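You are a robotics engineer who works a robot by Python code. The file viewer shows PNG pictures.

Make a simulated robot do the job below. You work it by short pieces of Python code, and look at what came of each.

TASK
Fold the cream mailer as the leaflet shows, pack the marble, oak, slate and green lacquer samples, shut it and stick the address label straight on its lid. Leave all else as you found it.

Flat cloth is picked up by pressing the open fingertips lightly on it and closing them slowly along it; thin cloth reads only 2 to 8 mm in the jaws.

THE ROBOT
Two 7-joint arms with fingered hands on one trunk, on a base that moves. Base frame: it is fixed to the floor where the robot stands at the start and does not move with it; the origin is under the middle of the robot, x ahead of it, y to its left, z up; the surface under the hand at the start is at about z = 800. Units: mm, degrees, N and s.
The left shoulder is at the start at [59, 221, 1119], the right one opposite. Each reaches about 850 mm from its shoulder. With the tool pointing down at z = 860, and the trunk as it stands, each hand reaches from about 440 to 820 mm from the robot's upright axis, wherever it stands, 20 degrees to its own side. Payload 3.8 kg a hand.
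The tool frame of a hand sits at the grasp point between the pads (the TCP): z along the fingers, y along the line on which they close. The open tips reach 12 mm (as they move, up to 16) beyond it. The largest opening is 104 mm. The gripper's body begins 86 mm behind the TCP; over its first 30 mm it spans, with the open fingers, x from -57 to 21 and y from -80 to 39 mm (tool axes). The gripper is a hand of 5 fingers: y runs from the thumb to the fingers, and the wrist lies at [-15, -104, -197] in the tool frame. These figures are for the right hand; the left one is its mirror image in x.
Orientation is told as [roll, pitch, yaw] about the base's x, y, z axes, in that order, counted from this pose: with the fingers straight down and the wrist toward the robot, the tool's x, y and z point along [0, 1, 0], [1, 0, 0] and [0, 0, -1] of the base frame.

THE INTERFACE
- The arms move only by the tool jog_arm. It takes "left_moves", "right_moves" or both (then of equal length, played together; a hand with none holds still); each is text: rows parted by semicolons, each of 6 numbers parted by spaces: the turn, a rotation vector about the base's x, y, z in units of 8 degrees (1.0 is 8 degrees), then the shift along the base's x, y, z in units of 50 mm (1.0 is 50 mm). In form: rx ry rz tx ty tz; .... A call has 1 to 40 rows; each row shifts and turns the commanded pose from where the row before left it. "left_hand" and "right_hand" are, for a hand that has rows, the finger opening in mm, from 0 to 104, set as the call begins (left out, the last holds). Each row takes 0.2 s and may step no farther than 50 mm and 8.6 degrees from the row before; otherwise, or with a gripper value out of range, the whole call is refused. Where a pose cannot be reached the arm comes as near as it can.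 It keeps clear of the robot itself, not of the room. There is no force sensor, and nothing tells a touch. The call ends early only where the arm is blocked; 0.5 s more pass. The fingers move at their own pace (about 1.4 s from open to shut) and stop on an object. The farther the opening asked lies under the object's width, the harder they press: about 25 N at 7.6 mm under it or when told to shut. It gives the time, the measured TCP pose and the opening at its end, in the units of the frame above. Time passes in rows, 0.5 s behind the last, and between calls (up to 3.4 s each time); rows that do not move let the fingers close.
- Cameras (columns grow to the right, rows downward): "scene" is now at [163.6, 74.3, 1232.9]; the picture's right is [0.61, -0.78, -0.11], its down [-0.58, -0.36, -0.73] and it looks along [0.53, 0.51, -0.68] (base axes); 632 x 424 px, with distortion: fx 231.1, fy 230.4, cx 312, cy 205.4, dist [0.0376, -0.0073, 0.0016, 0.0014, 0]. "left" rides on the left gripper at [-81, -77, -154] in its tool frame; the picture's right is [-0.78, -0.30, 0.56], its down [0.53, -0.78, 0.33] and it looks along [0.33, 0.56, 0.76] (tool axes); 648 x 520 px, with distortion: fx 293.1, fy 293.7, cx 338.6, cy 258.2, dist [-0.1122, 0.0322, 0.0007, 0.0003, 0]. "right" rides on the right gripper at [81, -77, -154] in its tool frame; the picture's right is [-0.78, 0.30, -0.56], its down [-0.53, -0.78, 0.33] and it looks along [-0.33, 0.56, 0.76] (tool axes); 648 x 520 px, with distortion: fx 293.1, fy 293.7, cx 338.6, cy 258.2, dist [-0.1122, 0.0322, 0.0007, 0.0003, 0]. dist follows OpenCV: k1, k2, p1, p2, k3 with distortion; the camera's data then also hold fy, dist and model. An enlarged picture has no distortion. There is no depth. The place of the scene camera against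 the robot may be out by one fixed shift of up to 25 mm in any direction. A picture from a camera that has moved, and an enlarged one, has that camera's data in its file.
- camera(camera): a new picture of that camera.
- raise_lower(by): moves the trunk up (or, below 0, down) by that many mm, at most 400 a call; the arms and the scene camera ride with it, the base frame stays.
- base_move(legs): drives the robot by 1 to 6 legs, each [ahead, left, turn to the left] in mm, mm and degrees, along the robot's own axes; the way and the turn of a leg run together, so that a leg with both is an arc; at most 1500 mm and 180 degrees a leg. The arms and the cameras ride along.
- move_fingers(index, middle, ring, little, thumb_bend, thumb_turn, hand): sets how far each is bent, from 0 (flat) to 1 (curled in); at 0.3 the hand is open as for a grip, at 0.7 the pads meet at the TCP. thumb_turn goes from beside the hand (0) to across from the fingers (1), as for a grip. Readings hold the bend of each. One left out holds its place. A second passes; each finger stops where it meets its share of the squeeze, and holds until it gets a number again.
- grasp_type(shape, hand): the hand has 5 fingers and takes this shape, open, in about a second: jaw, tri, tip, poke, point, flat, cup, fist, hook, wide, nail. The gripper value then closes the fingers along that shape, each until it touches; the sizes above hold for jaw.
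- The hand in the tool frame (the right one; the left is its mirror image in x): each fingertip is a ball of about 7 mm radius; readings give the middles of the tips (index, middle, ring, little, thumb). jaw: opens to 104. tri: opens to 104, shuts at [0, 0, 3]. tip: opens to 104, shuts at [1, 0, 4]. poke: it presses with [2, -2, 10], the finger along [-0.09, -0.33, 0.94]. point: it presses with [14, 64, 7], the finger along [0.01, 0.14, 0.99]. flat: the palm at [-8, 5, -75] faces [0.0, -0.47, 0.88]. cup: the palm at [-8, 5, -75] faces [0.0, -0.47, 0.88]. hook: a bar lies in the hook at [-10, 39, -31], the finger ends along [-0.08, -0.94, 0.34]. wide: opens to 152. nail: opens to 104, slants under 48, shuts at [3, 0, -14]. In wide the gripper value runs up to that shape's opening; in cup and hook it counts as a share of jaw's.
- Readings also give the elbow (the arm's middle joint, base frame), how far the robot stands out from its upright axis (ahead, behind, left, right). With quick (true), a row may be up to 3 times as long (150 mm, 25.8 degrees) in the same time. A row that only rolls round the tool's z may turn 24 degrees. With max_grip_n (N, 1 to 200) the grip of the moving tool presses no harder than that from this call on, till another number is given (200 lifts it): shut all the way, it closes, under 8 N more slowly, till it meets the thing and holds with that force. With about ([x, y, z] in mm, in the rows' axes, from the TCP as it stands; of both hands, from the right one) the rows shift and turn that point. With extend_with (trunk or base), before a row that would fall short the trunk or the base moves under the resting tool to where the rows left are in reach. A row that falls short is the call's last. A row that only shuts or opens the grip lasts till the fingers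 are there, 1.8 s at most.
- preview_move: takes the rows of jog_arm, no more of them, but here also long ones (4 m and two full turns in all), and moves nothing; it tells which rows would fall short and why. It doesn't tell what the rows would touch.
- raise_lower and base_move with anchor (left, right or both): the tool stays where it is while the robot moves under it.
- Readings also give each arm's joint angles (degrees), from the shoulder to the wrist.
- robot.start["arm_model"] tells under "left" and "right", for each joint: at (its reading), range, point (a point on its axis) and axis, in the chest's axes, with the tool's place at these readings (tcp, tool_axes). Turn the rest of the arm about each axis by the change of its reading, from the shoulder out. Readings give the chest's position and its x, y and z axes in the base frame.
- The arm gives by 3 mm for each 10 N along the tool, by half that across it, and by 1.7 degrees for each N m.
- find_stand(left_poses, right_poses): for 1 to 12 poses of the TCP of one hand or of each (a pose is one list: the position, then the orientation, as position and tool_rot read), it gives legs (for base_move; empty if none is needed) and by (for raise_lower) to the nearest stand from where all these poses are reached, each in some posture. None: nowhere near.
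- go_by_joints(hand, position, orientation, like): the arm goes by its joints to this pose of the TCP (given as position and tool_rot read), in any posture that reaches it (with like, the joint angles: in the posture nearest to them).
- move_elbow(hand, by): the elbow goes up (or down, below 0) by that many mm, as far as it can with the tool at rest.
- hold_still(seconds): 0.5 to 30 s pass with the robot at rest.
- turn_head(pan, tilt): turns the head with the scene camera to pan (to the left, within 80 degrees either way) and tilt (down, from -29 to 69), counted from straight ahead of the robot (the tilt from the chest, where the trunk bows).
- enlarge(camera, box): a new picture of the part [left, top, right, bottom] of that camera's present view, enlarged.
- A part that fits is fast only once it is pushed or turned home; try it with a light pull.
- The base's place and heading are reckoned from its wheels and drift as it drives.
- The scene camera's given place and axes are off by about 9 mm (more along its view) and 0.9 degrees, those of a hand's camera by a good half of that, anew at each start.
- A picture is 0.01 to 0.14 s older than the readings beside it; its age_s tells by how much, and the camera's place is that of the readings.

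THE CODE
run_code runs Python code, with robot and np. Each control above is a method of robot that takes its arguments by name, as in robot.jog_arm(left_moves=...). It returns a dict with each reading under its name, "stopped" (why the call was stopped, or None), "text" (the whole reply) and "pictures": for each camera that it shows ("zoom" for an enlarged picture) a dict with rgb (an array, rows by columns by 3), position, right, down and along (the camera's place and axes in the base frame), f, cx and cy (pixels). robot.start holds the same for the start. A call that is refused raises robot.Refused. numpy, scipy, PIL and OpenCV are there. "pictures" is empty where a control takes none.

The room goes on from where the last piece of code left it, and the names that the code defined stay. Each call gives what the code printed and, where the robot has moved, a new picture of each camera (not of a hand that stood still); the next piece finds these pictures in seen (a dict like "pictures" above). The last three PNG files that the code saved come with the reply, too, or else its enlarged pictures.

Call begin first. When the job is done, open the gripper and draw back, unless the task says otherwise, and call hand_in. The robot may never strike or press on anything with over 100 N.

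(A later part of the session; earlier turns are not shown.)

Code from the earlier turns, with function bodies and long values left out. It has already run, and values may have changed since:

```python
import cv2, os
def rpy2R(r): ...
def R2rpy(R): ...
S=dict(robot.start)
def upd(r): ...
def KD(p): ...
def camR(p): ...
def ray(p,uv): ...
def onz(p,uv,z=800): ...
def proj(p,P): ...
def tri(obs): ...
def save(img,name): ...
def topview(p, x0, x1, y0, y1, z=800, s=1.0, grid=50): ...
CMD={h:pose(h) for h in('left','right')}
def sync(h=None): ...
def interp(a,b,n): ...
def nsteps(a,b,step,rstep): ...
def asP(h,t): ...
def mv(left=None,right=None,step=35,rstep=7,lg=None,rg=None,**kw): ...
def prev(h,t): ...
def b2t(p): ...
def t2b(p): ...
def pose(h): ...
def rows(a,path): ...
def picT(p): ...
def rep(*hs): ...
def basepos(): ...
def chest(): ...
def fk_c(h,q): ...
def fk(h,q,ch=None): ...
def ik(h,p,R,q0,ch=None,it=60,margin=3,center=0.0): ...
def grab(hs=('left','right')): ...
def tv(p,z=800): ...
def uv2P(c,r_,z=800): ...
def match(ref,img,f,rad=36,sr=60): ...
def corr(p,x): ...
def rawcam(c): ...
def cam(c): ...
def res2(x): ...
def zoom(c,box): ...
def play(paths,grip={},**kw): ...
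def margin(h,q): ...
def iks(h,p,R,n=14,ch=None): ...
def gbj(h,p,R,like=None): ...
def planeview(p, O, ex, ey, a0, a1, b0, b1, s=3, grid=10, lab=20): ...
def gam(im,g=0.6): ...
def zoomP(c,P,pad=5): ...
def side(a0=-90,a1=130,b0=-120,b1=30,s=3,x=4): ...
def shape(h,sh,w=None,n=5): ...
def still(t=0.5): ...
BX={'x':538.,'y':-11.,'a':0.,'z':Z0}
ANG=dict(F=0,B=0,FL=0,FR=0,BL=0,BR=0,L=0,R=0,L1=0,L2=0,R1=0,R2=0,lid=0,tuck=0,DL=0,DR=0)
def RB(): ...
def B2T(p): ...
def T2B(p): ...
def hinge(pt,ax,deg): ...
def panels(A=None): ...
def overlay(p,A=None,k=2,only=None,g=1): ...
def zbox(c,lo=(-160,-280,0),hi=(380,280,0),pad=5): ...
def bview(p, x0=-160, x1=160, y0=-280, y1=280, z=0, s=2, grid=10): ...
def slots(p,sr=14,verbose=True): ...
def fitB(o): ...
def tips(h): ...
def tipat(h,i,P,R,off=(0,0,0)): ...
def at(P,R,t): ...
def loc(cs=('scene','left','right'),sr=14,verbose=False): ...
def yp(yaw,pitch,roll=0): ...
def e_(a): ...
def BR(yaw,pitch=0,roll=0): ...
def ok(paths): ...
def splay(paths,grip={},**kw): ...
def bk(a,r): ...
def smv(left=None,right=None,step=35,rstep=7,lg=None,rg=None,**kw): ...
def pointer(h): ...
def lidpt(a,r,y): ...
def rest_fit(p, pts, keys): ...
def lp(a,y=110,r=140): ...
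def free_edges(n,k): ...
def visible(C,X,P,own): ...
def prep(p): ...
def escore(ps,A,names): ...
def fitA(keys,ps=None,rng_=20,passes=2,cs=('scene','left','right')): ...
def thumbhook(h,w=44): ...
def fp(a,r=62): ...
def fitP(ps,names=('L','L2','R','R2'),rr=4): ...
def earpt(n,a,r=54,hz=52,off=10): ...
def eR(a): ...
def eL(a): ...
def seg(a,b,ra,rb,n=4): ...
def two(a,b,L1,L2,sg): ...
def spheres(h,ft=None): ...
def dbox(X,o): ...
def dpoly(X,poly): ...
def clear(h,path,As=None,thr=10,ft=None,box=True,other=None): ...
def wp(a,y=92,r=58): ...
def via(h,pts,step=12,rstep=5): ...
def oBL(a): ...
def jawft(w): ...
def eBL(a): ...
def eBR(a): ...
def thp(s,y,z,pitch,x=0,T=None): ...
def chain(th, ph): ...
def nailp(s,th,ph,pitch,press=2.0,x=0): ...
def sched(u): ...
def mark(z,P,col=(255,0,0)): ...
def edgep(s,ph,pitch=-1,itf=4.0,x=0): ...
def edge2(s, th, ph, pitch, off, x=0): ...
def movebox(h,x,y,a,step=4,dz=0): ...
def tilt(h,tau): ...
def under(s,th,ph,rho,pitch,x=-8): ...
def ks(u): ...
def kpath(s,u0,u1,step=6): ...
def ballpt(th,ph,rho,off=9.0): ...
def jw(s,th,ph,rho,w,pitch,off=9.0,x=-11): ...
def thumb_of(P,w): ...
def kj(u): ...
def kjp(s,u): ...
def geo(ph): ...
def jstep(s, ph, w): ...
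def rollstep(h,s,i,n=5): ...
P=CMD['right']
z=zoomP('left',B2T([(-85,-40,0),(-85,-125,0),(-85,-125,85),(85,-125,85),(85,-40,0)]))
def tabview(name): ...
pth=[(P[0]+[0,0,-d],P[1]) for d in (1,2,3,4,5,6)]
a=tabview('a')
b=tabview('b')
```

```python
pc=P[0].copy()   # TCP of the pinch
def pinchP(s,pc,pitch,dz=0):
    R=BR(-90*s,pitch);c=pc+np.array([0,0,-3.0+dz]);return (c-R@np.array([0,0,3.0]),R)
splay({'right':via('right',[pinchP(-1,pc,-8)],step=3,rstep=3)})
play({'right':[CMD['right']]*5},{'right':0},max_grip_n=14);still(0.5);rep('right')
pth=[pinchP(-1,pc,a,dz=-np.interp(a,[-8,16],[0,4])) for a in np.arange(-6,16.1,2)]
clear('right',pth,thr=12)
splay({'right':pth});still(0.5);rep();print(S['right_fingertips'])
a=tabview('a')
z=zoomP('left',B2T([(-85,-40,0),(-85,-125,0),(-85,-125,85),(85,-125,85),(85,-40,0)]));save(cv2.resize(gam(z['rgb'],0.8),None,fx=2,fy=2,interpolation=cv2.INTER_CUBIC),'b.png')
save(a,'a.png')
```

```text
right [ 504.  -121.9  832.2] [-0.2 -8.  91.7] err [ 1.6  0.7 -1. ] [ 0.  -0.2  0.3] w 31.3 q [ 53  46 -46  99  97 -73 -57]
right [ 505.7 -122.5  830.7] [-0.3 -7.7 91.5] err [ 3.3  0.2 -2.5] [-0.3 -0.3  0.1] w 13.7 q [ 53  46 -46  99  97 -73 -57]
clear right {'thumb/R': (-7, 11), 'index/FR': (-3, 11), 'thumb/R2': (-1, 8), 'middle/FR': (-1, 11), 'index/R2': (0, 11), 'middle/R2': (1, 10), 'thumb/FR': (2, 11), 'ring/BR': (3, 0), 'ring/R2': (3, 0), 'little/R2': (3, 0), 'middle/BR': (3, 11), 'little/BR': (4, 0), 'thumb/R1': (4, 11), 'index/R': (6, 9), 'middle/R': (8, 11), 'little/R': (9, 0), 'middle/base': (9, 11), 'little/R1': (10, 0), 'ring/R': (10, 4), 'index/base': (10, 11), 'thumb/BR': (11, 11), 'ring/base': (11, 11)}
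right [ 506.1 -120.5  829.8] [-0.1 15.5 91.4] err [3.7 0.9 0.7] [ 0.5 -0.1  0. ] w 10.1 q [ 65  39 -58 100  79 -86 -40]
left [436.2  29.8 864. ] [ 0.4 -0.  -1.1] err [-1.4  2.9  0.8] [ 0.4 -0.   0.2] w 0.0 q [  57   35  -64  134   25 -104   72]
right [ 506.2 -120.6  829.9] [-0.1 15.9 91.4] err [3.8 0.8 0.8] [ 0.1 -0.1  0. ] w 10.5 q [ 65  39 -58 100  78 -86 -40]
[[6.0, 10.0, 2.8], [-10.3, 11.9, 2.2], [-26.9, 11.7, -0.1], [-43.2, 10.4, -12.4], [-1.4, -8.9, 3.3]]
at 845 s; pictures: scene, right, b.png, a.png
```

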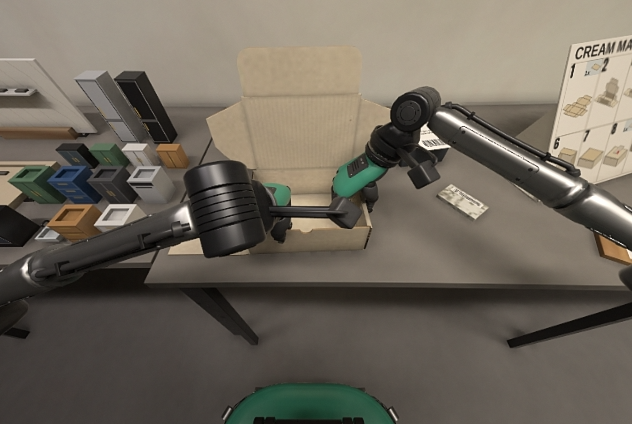

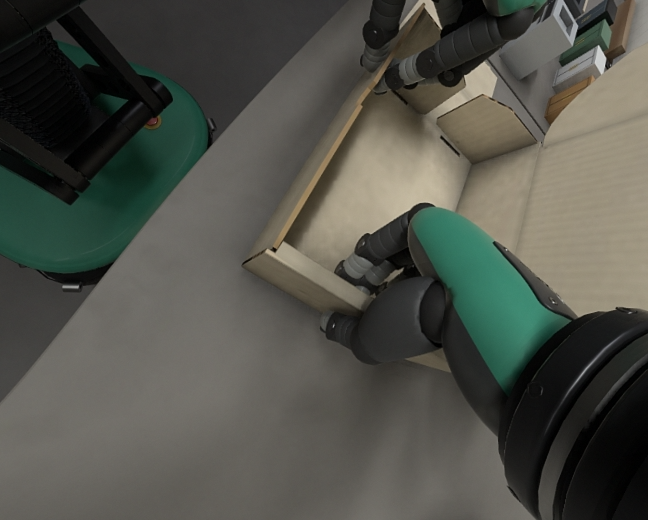

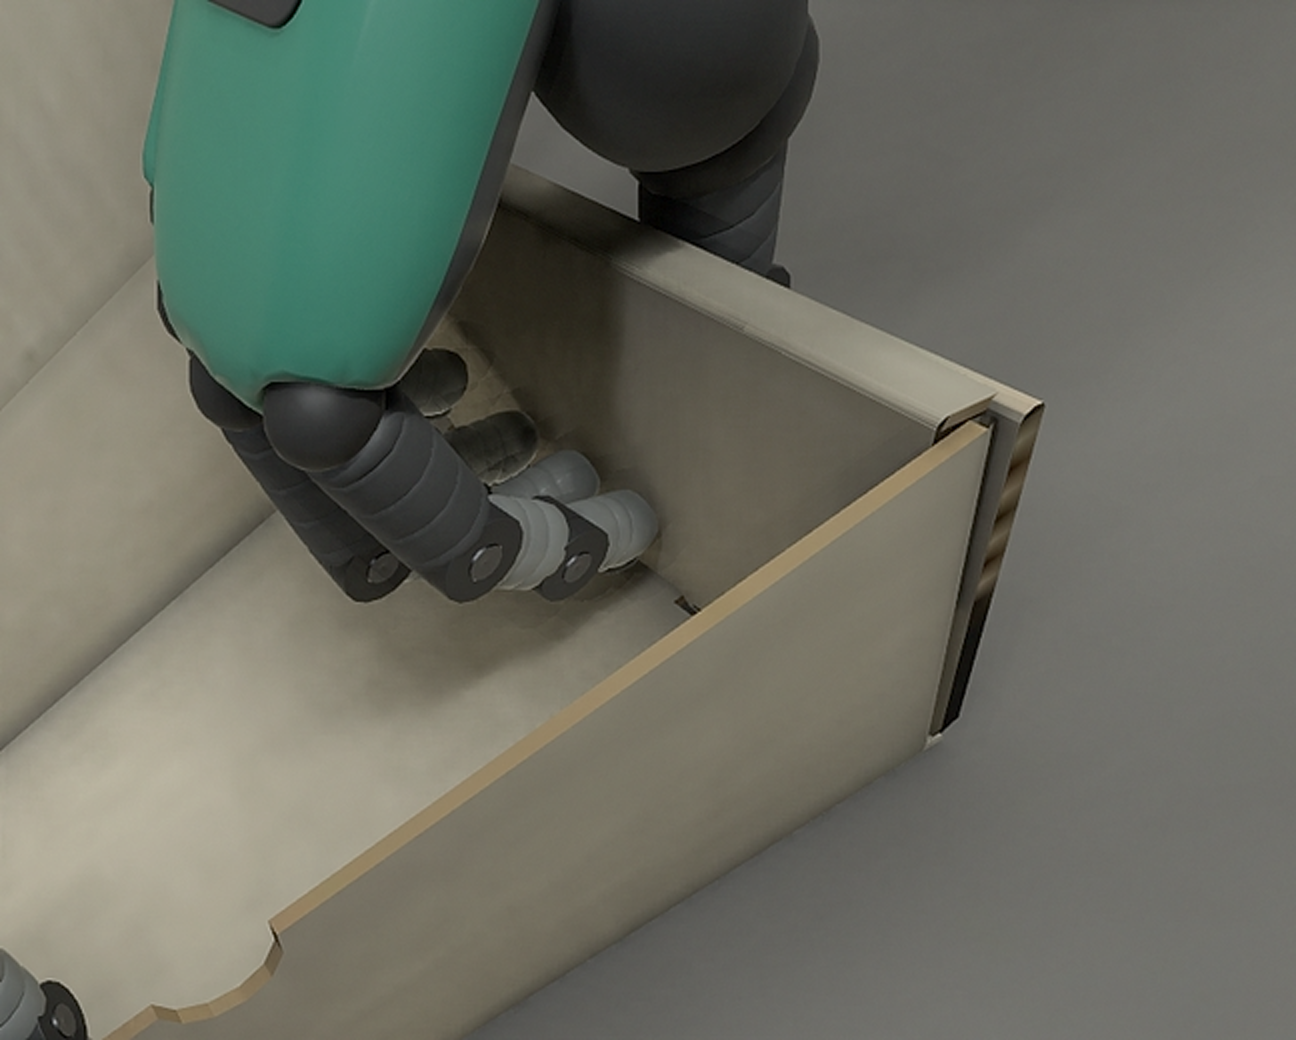

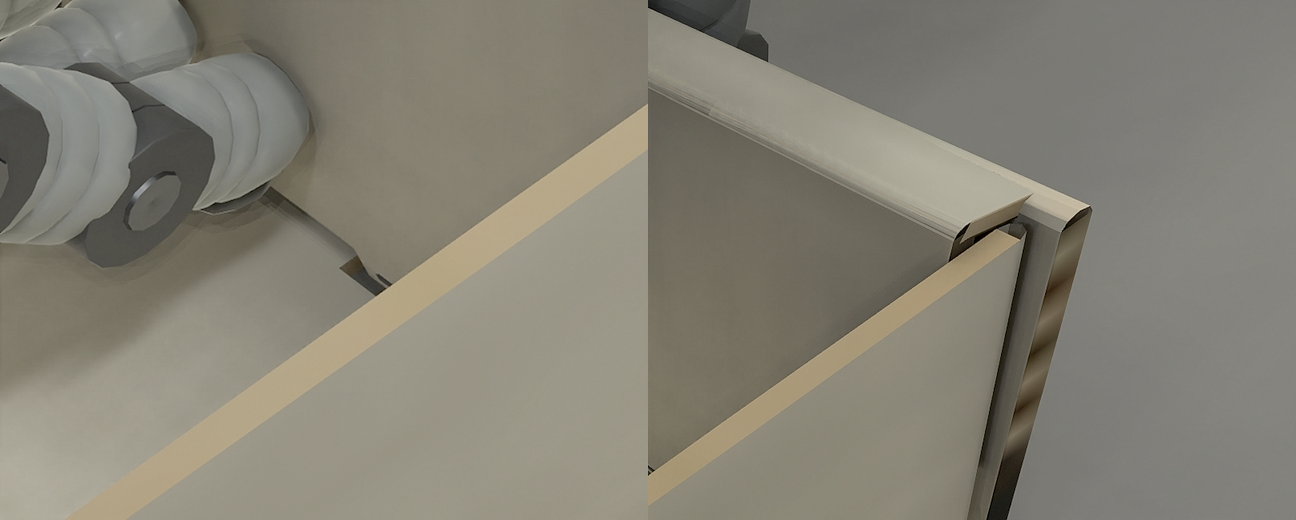

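```python
ps={c:cam(c) for c in ['scene','left','right']}
fitP([prep(p) for p in ps.values()],names=('L','L2','F','R','BL'),rr=4)
fitA(['B','lid','BL'],ps=list(ps.values()),rng_=6)
pts=B2T([(-84,-95,60),(-84,-122,60),(-58,-95,80),(-58,-122,80)])
zr=zoomP('right',pts);zl=zoomP('left',pts)
pts=B2T([(90,-95,60),(90,-122,60),(58,-95,84),(58,-122,84)])
zb=zoomP('scene',pts);zb2=zoomP('right',pts)
save(np.hstack([gam(zr['rgb'],0.6),gam(zl['rgb'],0.7)]),'a.png')
save(gam(zb['rgb'],0.6),'b.png');save(overlay(ps['right']),'c.png')
```

```text
box {'x': 511.8, 'y': -8.8, 'a': 2.0, 'z': 804.2}
{'B': 88.0, 'lid': -5.2, 'BL': 95.0}
at 845 s; pictures: a.png, b.png, c.png
```

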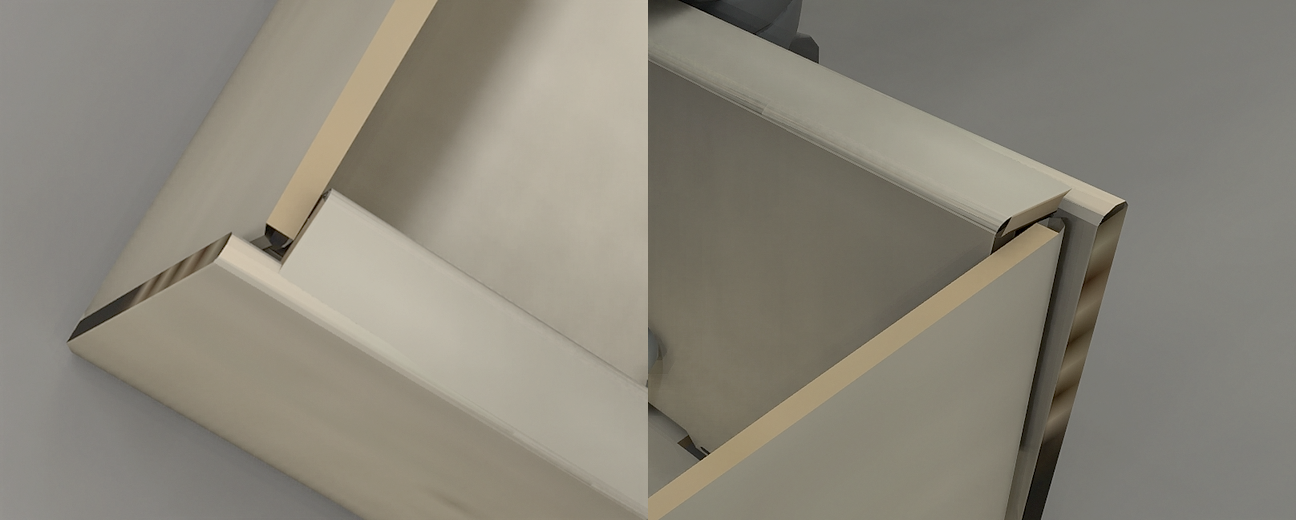

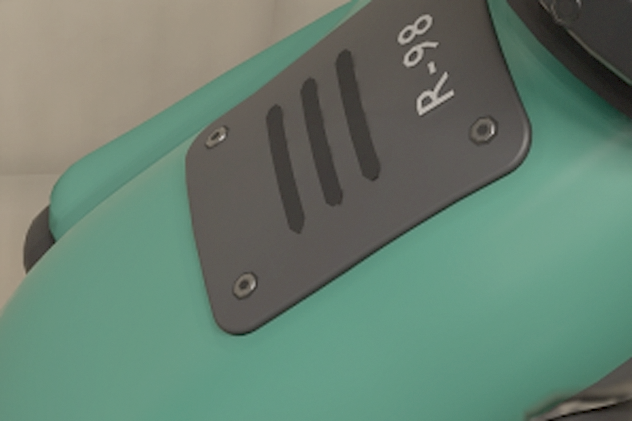

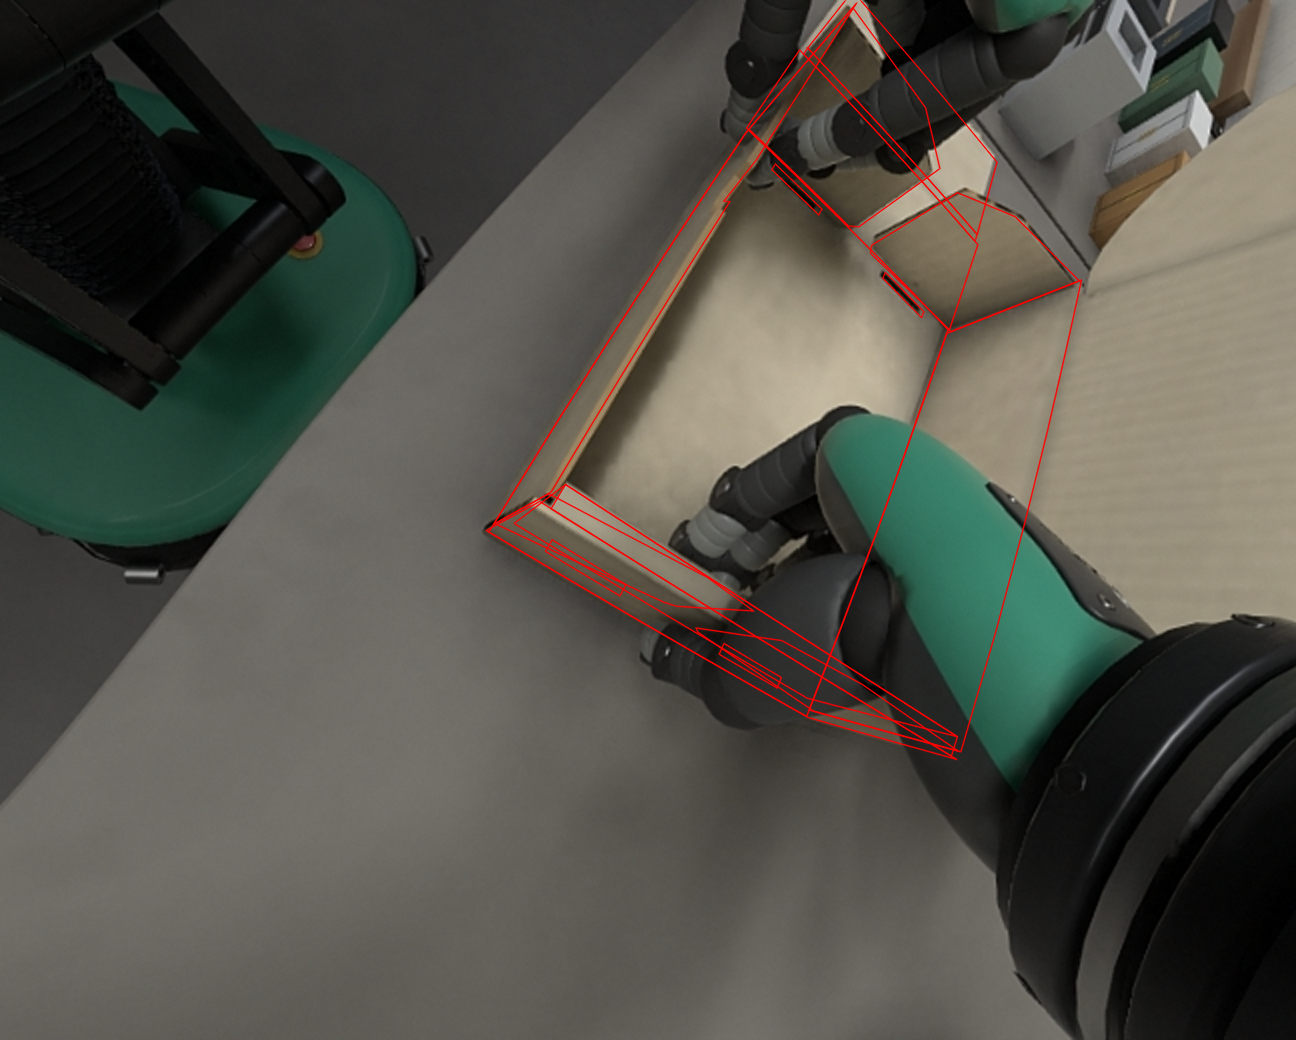

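```python
for n,a,b in [('strip outer',(281,268),(422,190)),('strip inner',(331,190),(360,218)),('F top outer',(265,224),(410,235)),('F top inner',(292,240),(389,224)),('R top',(233,233),(477,202))]:
    r=tri([(zr,a),(zl,b)]);print(n,T2B(r[0]).round(1),np.round(r[1],1))
zt=zoomP('left',B2T([(-40,-92,0),(-40,-112,0),(-15,-92,0),(-15,-112,8)]))
im=cv2.resize(gam(zt['rgb'],0.55),None,fx=2,fy=2,interpolation=cv2.INTER_CUBIC)
o=np.array([-24,-104,0.])
for d,col in (((5,0,0),(255,0,0)),((0,-5,0),(0,255,0)),((0,0,5),(0,0,255))):
    uv=proj(zt,B2T([o,o+d]))*2;cv2.line(im,tuple(np.int32(uv[0])),tuple(np.int32(uv[1])),col,1,cv2.LINE_AA)
save(im,'a.png')
```

```text
strip outer [ -74.5 -113.6   77.4] [0. 0.]
strip inner [ -74.8 -107.7   80.1] [0. 0.]
F top outer [ -76.8 -111.1   75.7] [0.1 0.1]
F top inner [ -74.6 -111.1   75.8] [0.1 0.1]
R top [ -79.1 -113.8   78.5] [0.3 0.3]
at 845 s; pictures: a.png
```

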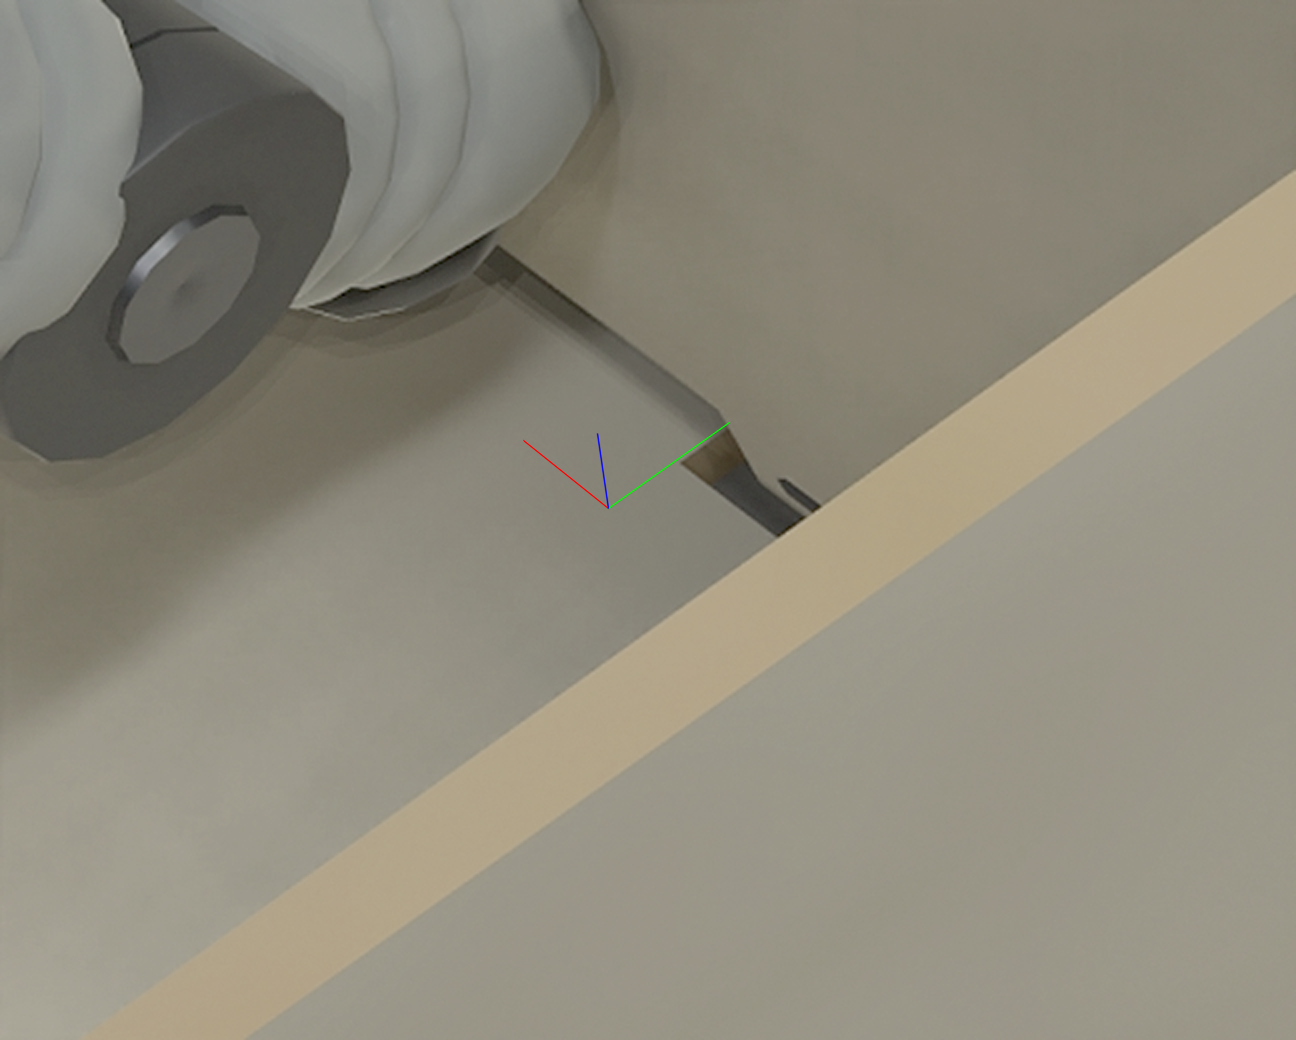

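```python
fitA(['lid'],ps=list(ps.values()),rng_=10)
save(overlay(ps['left']),'a.png');save(overlay(ps['scene']),'b.png')
z=zoomP('right',B2T([(0,90,0),(90,120,0),(90,120,85),(0,90,85)]));save(overlay(z,k=2,only=['BL','B'],g=0.7),'c.png')
```

```text
{'lid': -5.2}
at 845 s; pictures: a.png, b.png, c.png
```

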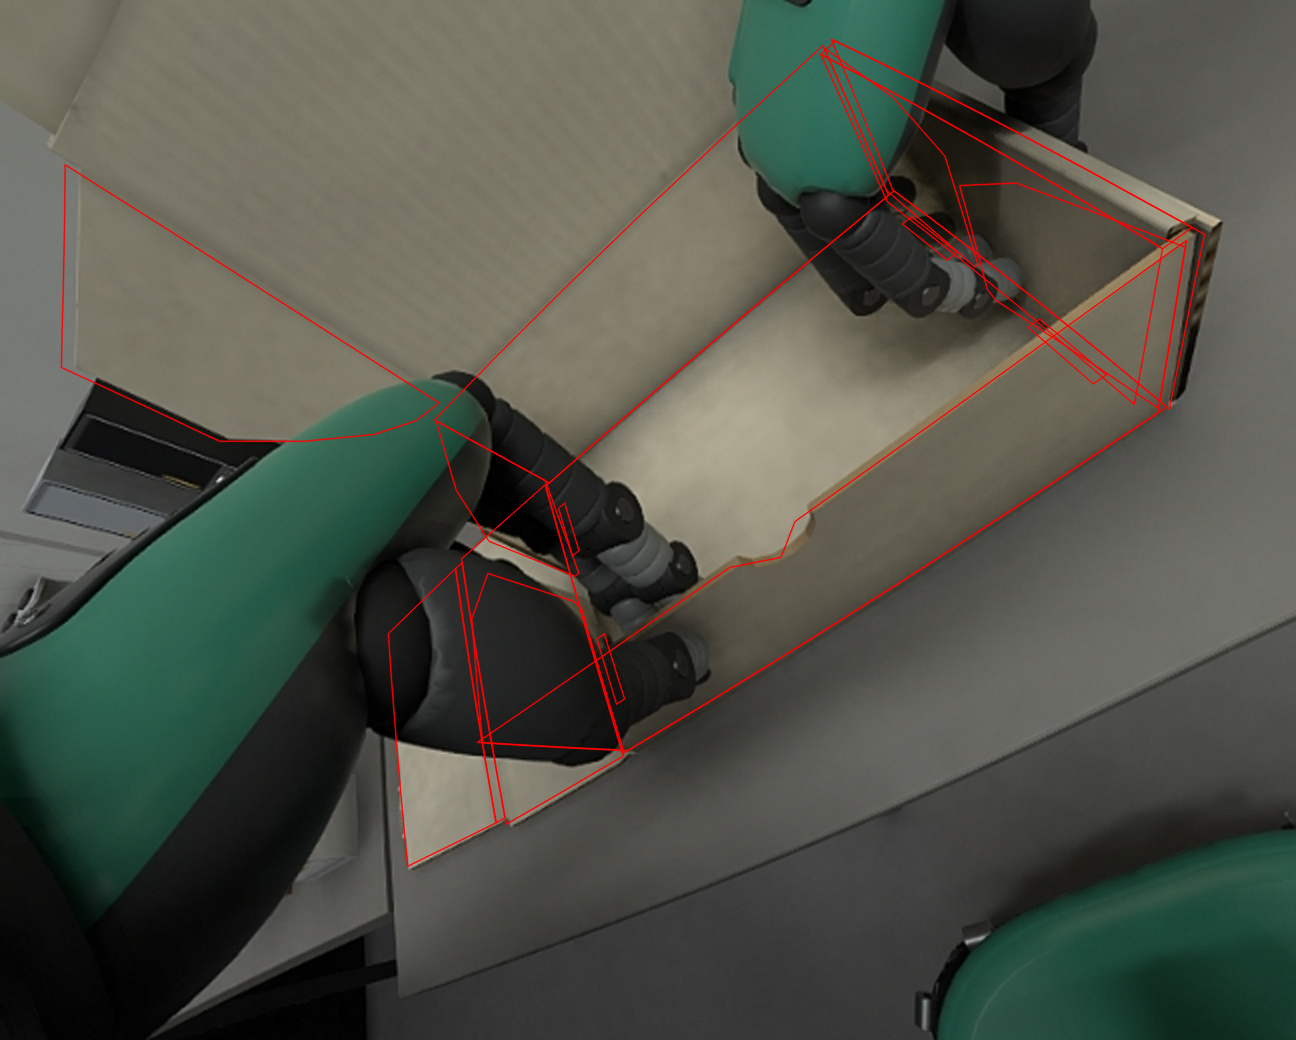

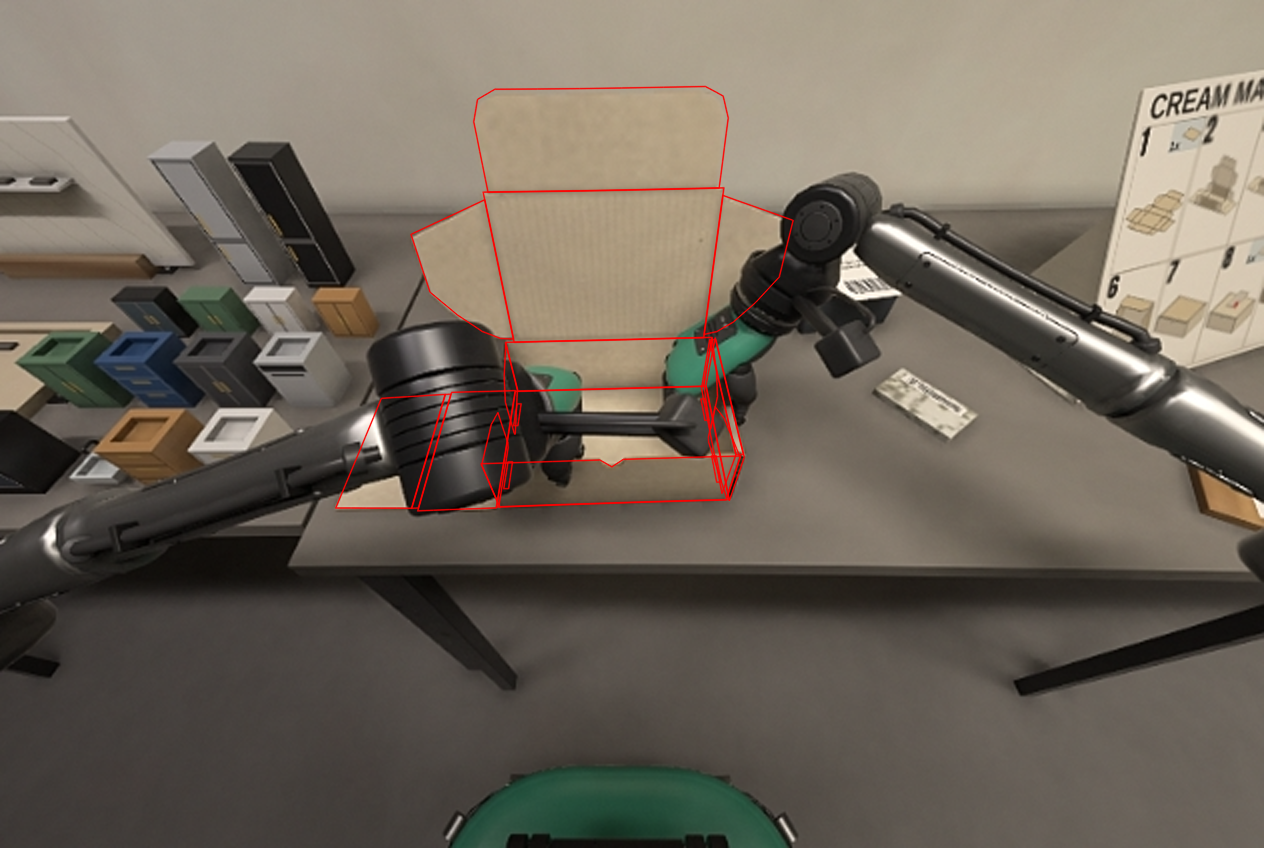

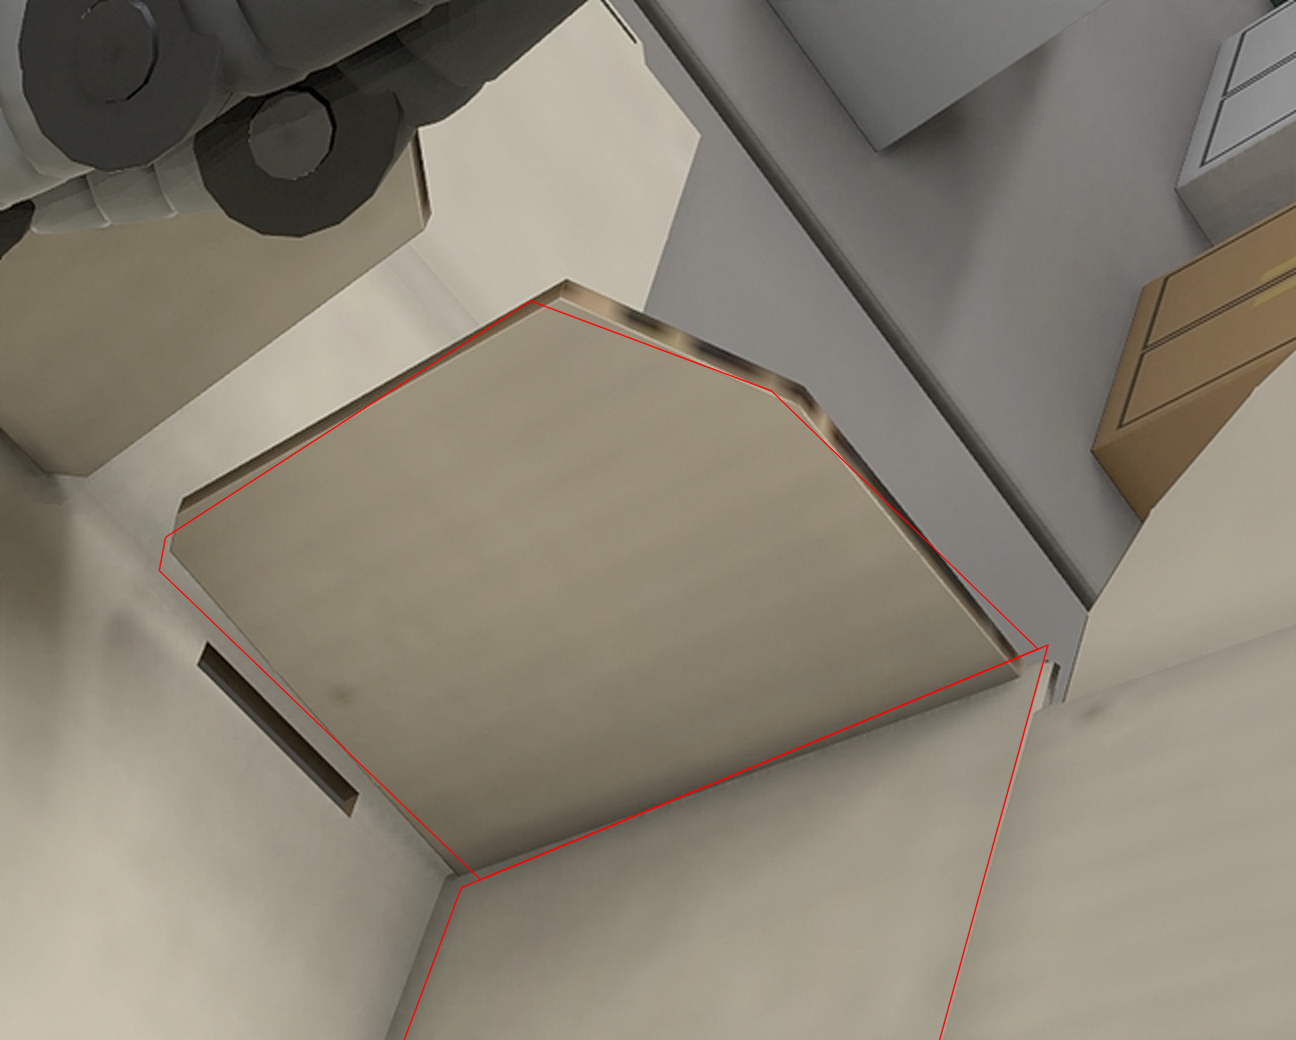

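```python
ANG.update(B=83,lid=0)
splay({'right':[pinchP(-1,pc,a,dz=-np.interp(a,[0,16],[1,4])) for a in np.arange(12,-0.1,-4)]})
play({'left':[CMD['left']]*4},{'left':50});
p,R=CMD['left']
pl=via('left',[(p+[0,0,62],R),(B2T([-50,130,135]),BR(-45)),(B2T([-10,235,110]),BR(-86))],step=20,rstep=6)
clear('left',pl,thr=12,ft=[[8.8,32,3.9],[-8.9,32,3.9],[-25,-6.9,-55.3],[-37.1,-8,-60.5],[0,-33,3.3]]*np.array([-1,1,1]))
splay({'left':pl})
IL=pointer('left');IL=np.array([-11.5,96,-25.])
ps={c:cam(c) for c in ['scene','left','right']}
fitP([prep(p) for p in ps.values()],names=('L','L2','F','R','FL'),rr=4)
def wpush(x,y=96,z=42): return at(B2T([x,y,z]),BR(-90,-2),IL)
pl=via('left',[wpush(30,160,80),wpush(100,165,42),wpush(100)],step=15)
clear('left',pl+[wpush(84)],thr=20);print(ok({'left':pl}))
save(overlay(ps['left']),'a.png')
```

```text
right [ 505.7 -123.4  828.9] [ 0.1  0.  92. ] err [ 3.3 -1.2 -3.3] [-0.   0.1  0. ] w 10.4 q [ 57  44 -50 100  90 -77 -51]
clear left {}
left [492.  227.6 915.9] [  0.   -0.5 -84.4] err [-1.5  1.9  1.7] [-0.5 -0.1 -0.4] w 50.4 q [ 54  64 -35 104 105 -83 -53]
[[-12.3, 94.6, -24.7], [9.5, -7.1, -57.4], [25.2, -9.2, -62.7], [36.5, -9.8, -67.1], [-18.6, 31.1, -26.7]] [0.01, 1.0, 1.0, 1.0, 0.98, 0.87]
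box {'x': 517.8, 'y': -5.0, 'a': 0.6, 'z': 804.2}
clear left {'index/B': (-8, 17), 'index/BL': (-7, 17), 'index/DL': (-4, 17), 'index/lid': (4, 17), 'thumb/models': (10, 11), 'body/DL': (17, 17)}
None
at 857 s; pictures: scene, right, left, a.png
```

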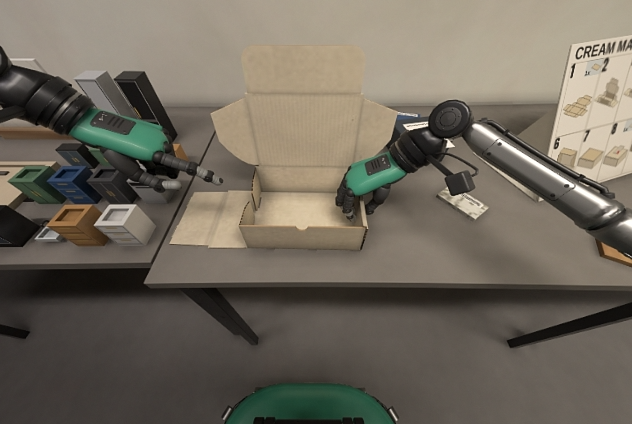

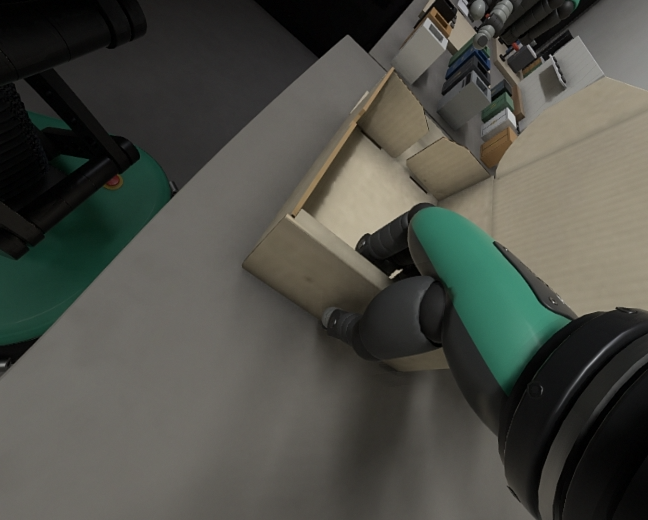

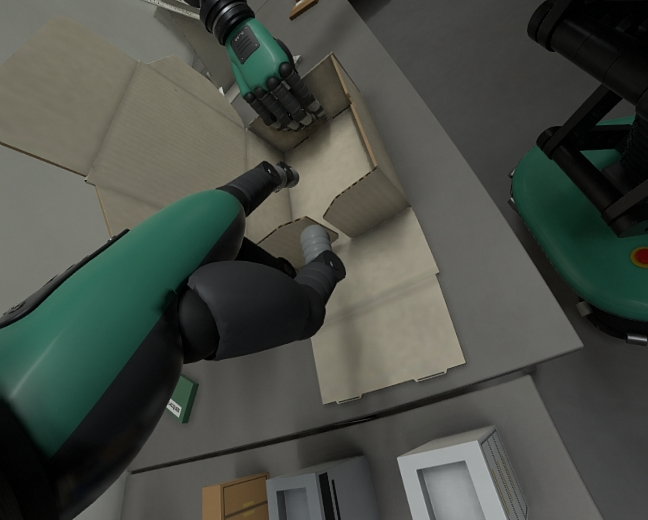

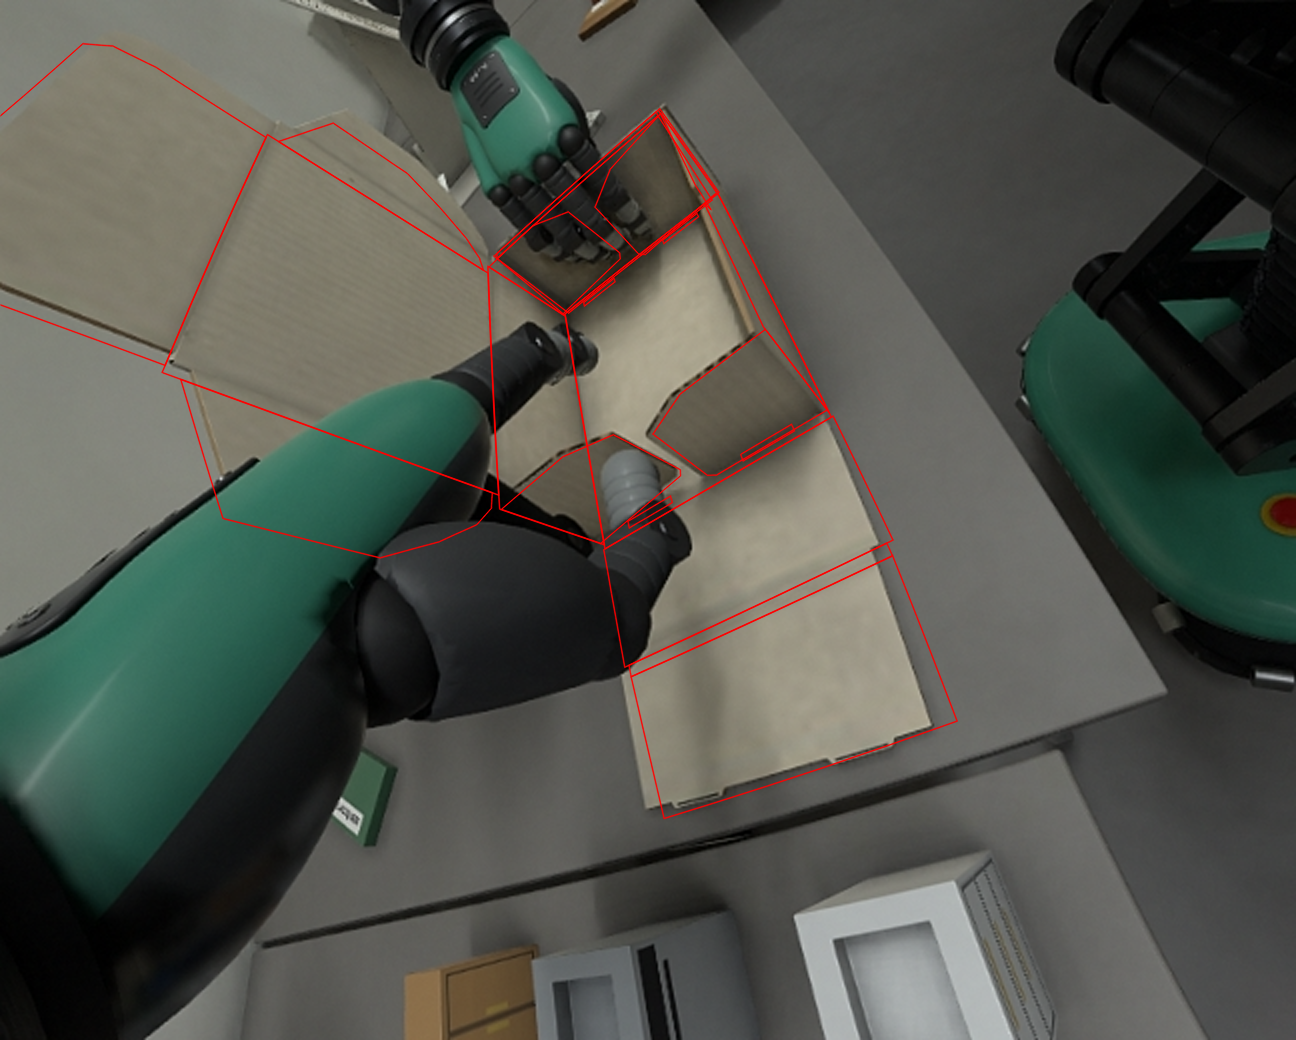

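```python
BX['a']-=1.5;BX['x']+=3
pp=[prep(p) for p in ps.values()]
fitP(pp,names=('L','L2','F','R','FL'),rr=4);fitP(pp,names=('L','L2','F','R','FL'),rr=3)
print(T2B(tips('right')).round(1))
def wpush(x,y=97,z=33): return at(B2T([x,y,z]),BR(-90,-2),IL)
pl=via('left',[wpush(30,150,80),wpush(55,145,45),wpush(100,140,33),wpush(100)],step=15)
clear('left',pl+[wpush(86)],thr=20)
splay({'left':pl});still(0.5)
ps={c:cam(c) for c in ['scene','left','right']}
save(overlay(ps['left']),'a.png');save(overlay(ps['scene']),'b.png')
```

```text
box {'x': 520.2, 'y': -8.0, 'a': -1.1, 'z': 804.2}
box {'x': 520.2, 'y': -8.0, 'a': -1.1, 'z': 804.2}
[[ -19.9 -102.2   21. ]
 [  -2.3 -101.2   23.6]
 [  12.5 -100.8   26.5]
 [  29.5  -98.8   38. ]
 [ -13.  -120.8   23.7]]
clear left {'index/B': (-5, 17), 'index/BL': (-4, 17), 'index/DL': (4, 17), 'index/lid': (10, 17), 'thumb/L': (20, 17)}
left [634.3 182.8 809.5] [  0.1  -1.9 -90.9] err [-1.1  0.9  0.7] [ 0.1 -0.1  0.2] w 51.3 q [ 69  30 -45  53  91 -86 -80]
at 862 s; pictures: scene, left, a.png, b.png
```

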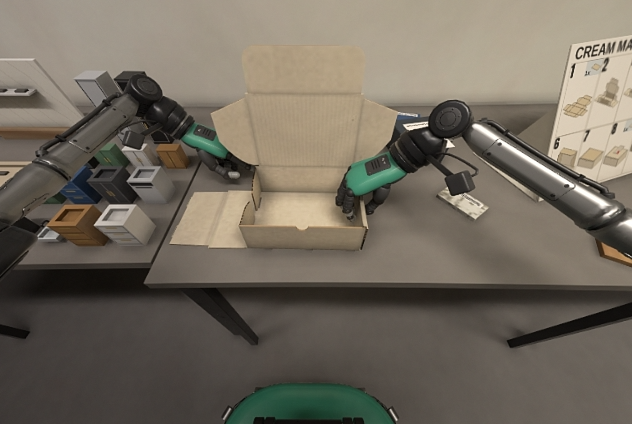

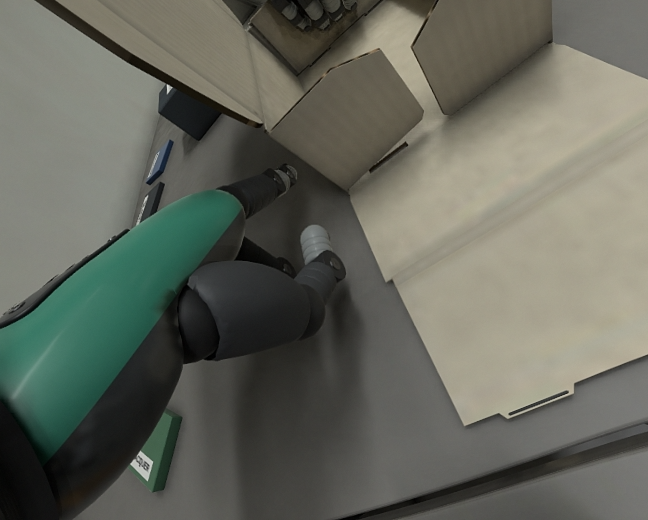

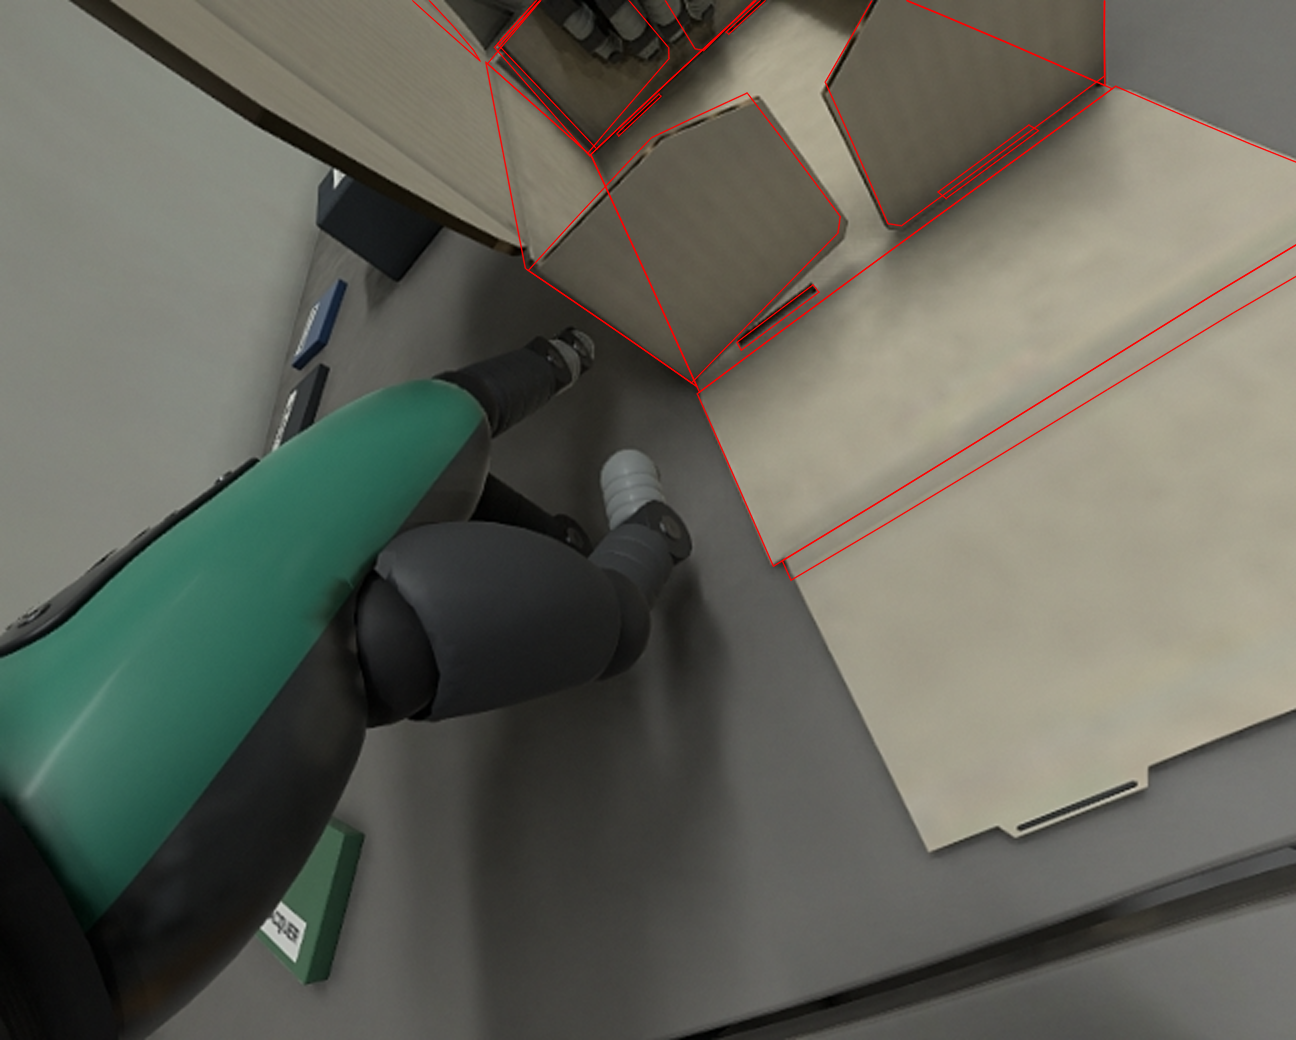

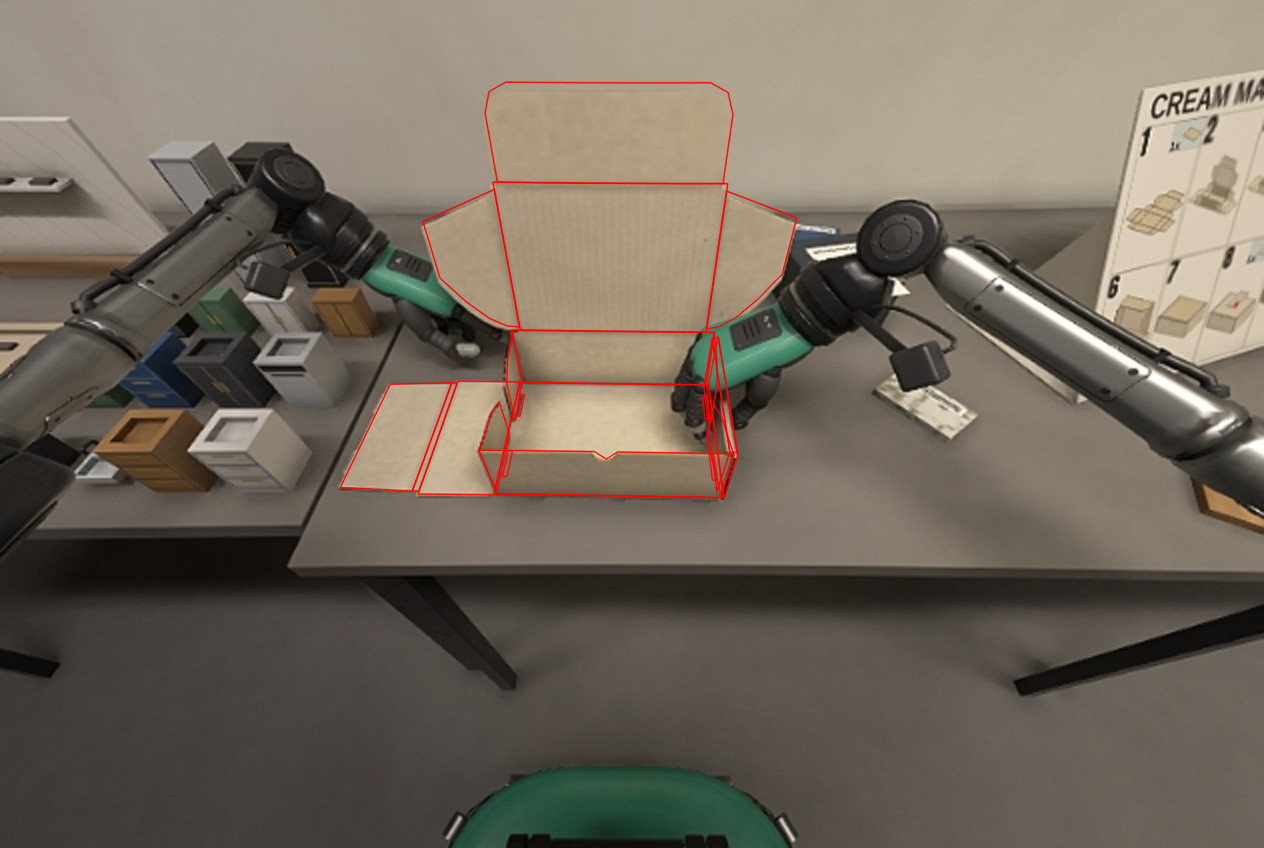

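```python
def epress(z,x=32,y=96): return at(B2T([x,y,z]),BR(-88,-20),IL)
pl=via('left',[wpush(100,140,33),wpush(50,145,50),at(B2T([32,140,105]),BR(-88,-15),IL),epress(92)],step=15)
clear('left',pl+[epress(70)],thr=25)
splay({'left':pl})
splay({'left':[epress(z) for z in (88,85,82,80)]});still(0.5);rep('left')
ps={c:cam(c) for c in ['scene','left','right']}
z=zoomP('right',B2T([(0,80,0),(90,120,0),(90,130,100),(0,80,100)]));save(overlay(z,k=1,only=['BL','B'],g=0.7),'c.png')
save(overlay(ps['left']),'a.png')
```

```text
clear left {'index/BL': (-3, 14), 'index/B': (11, 0), 'body/DL': (15, 13), 'ring/DL': (17, 13), 'little/DL': (20, 13), 'index/DL': (21, 0), 'thumb/table': (24, 0), 'middle/DL': (25, 13)}
left [563.9 171.2 840.8] [  0.  -20.1 -89.1] err [-0.4  2.   0.9] [-0.1 -0.   0. ] w 51.2 q [ 51  44 -34  78 109 -81 -75]
left [564.1 171.  829.3] [  0.  -20.2 -89.1] err [-0.2  1.8  1.4] [-0.2 -0.  -0. ] w 51.2 q [ 51  44 -36  76 109 -80 -77]
left [563.3 171.1 829.3] [  0.  -20.1 -89.1] err [-1.   1.9  1.4] [-0.1 -0.   0. ] w 51.2 q [ 51  44 -36  76 109 -80 -77]
at 867 s; pictures: scene, left, c.png, a.png
```

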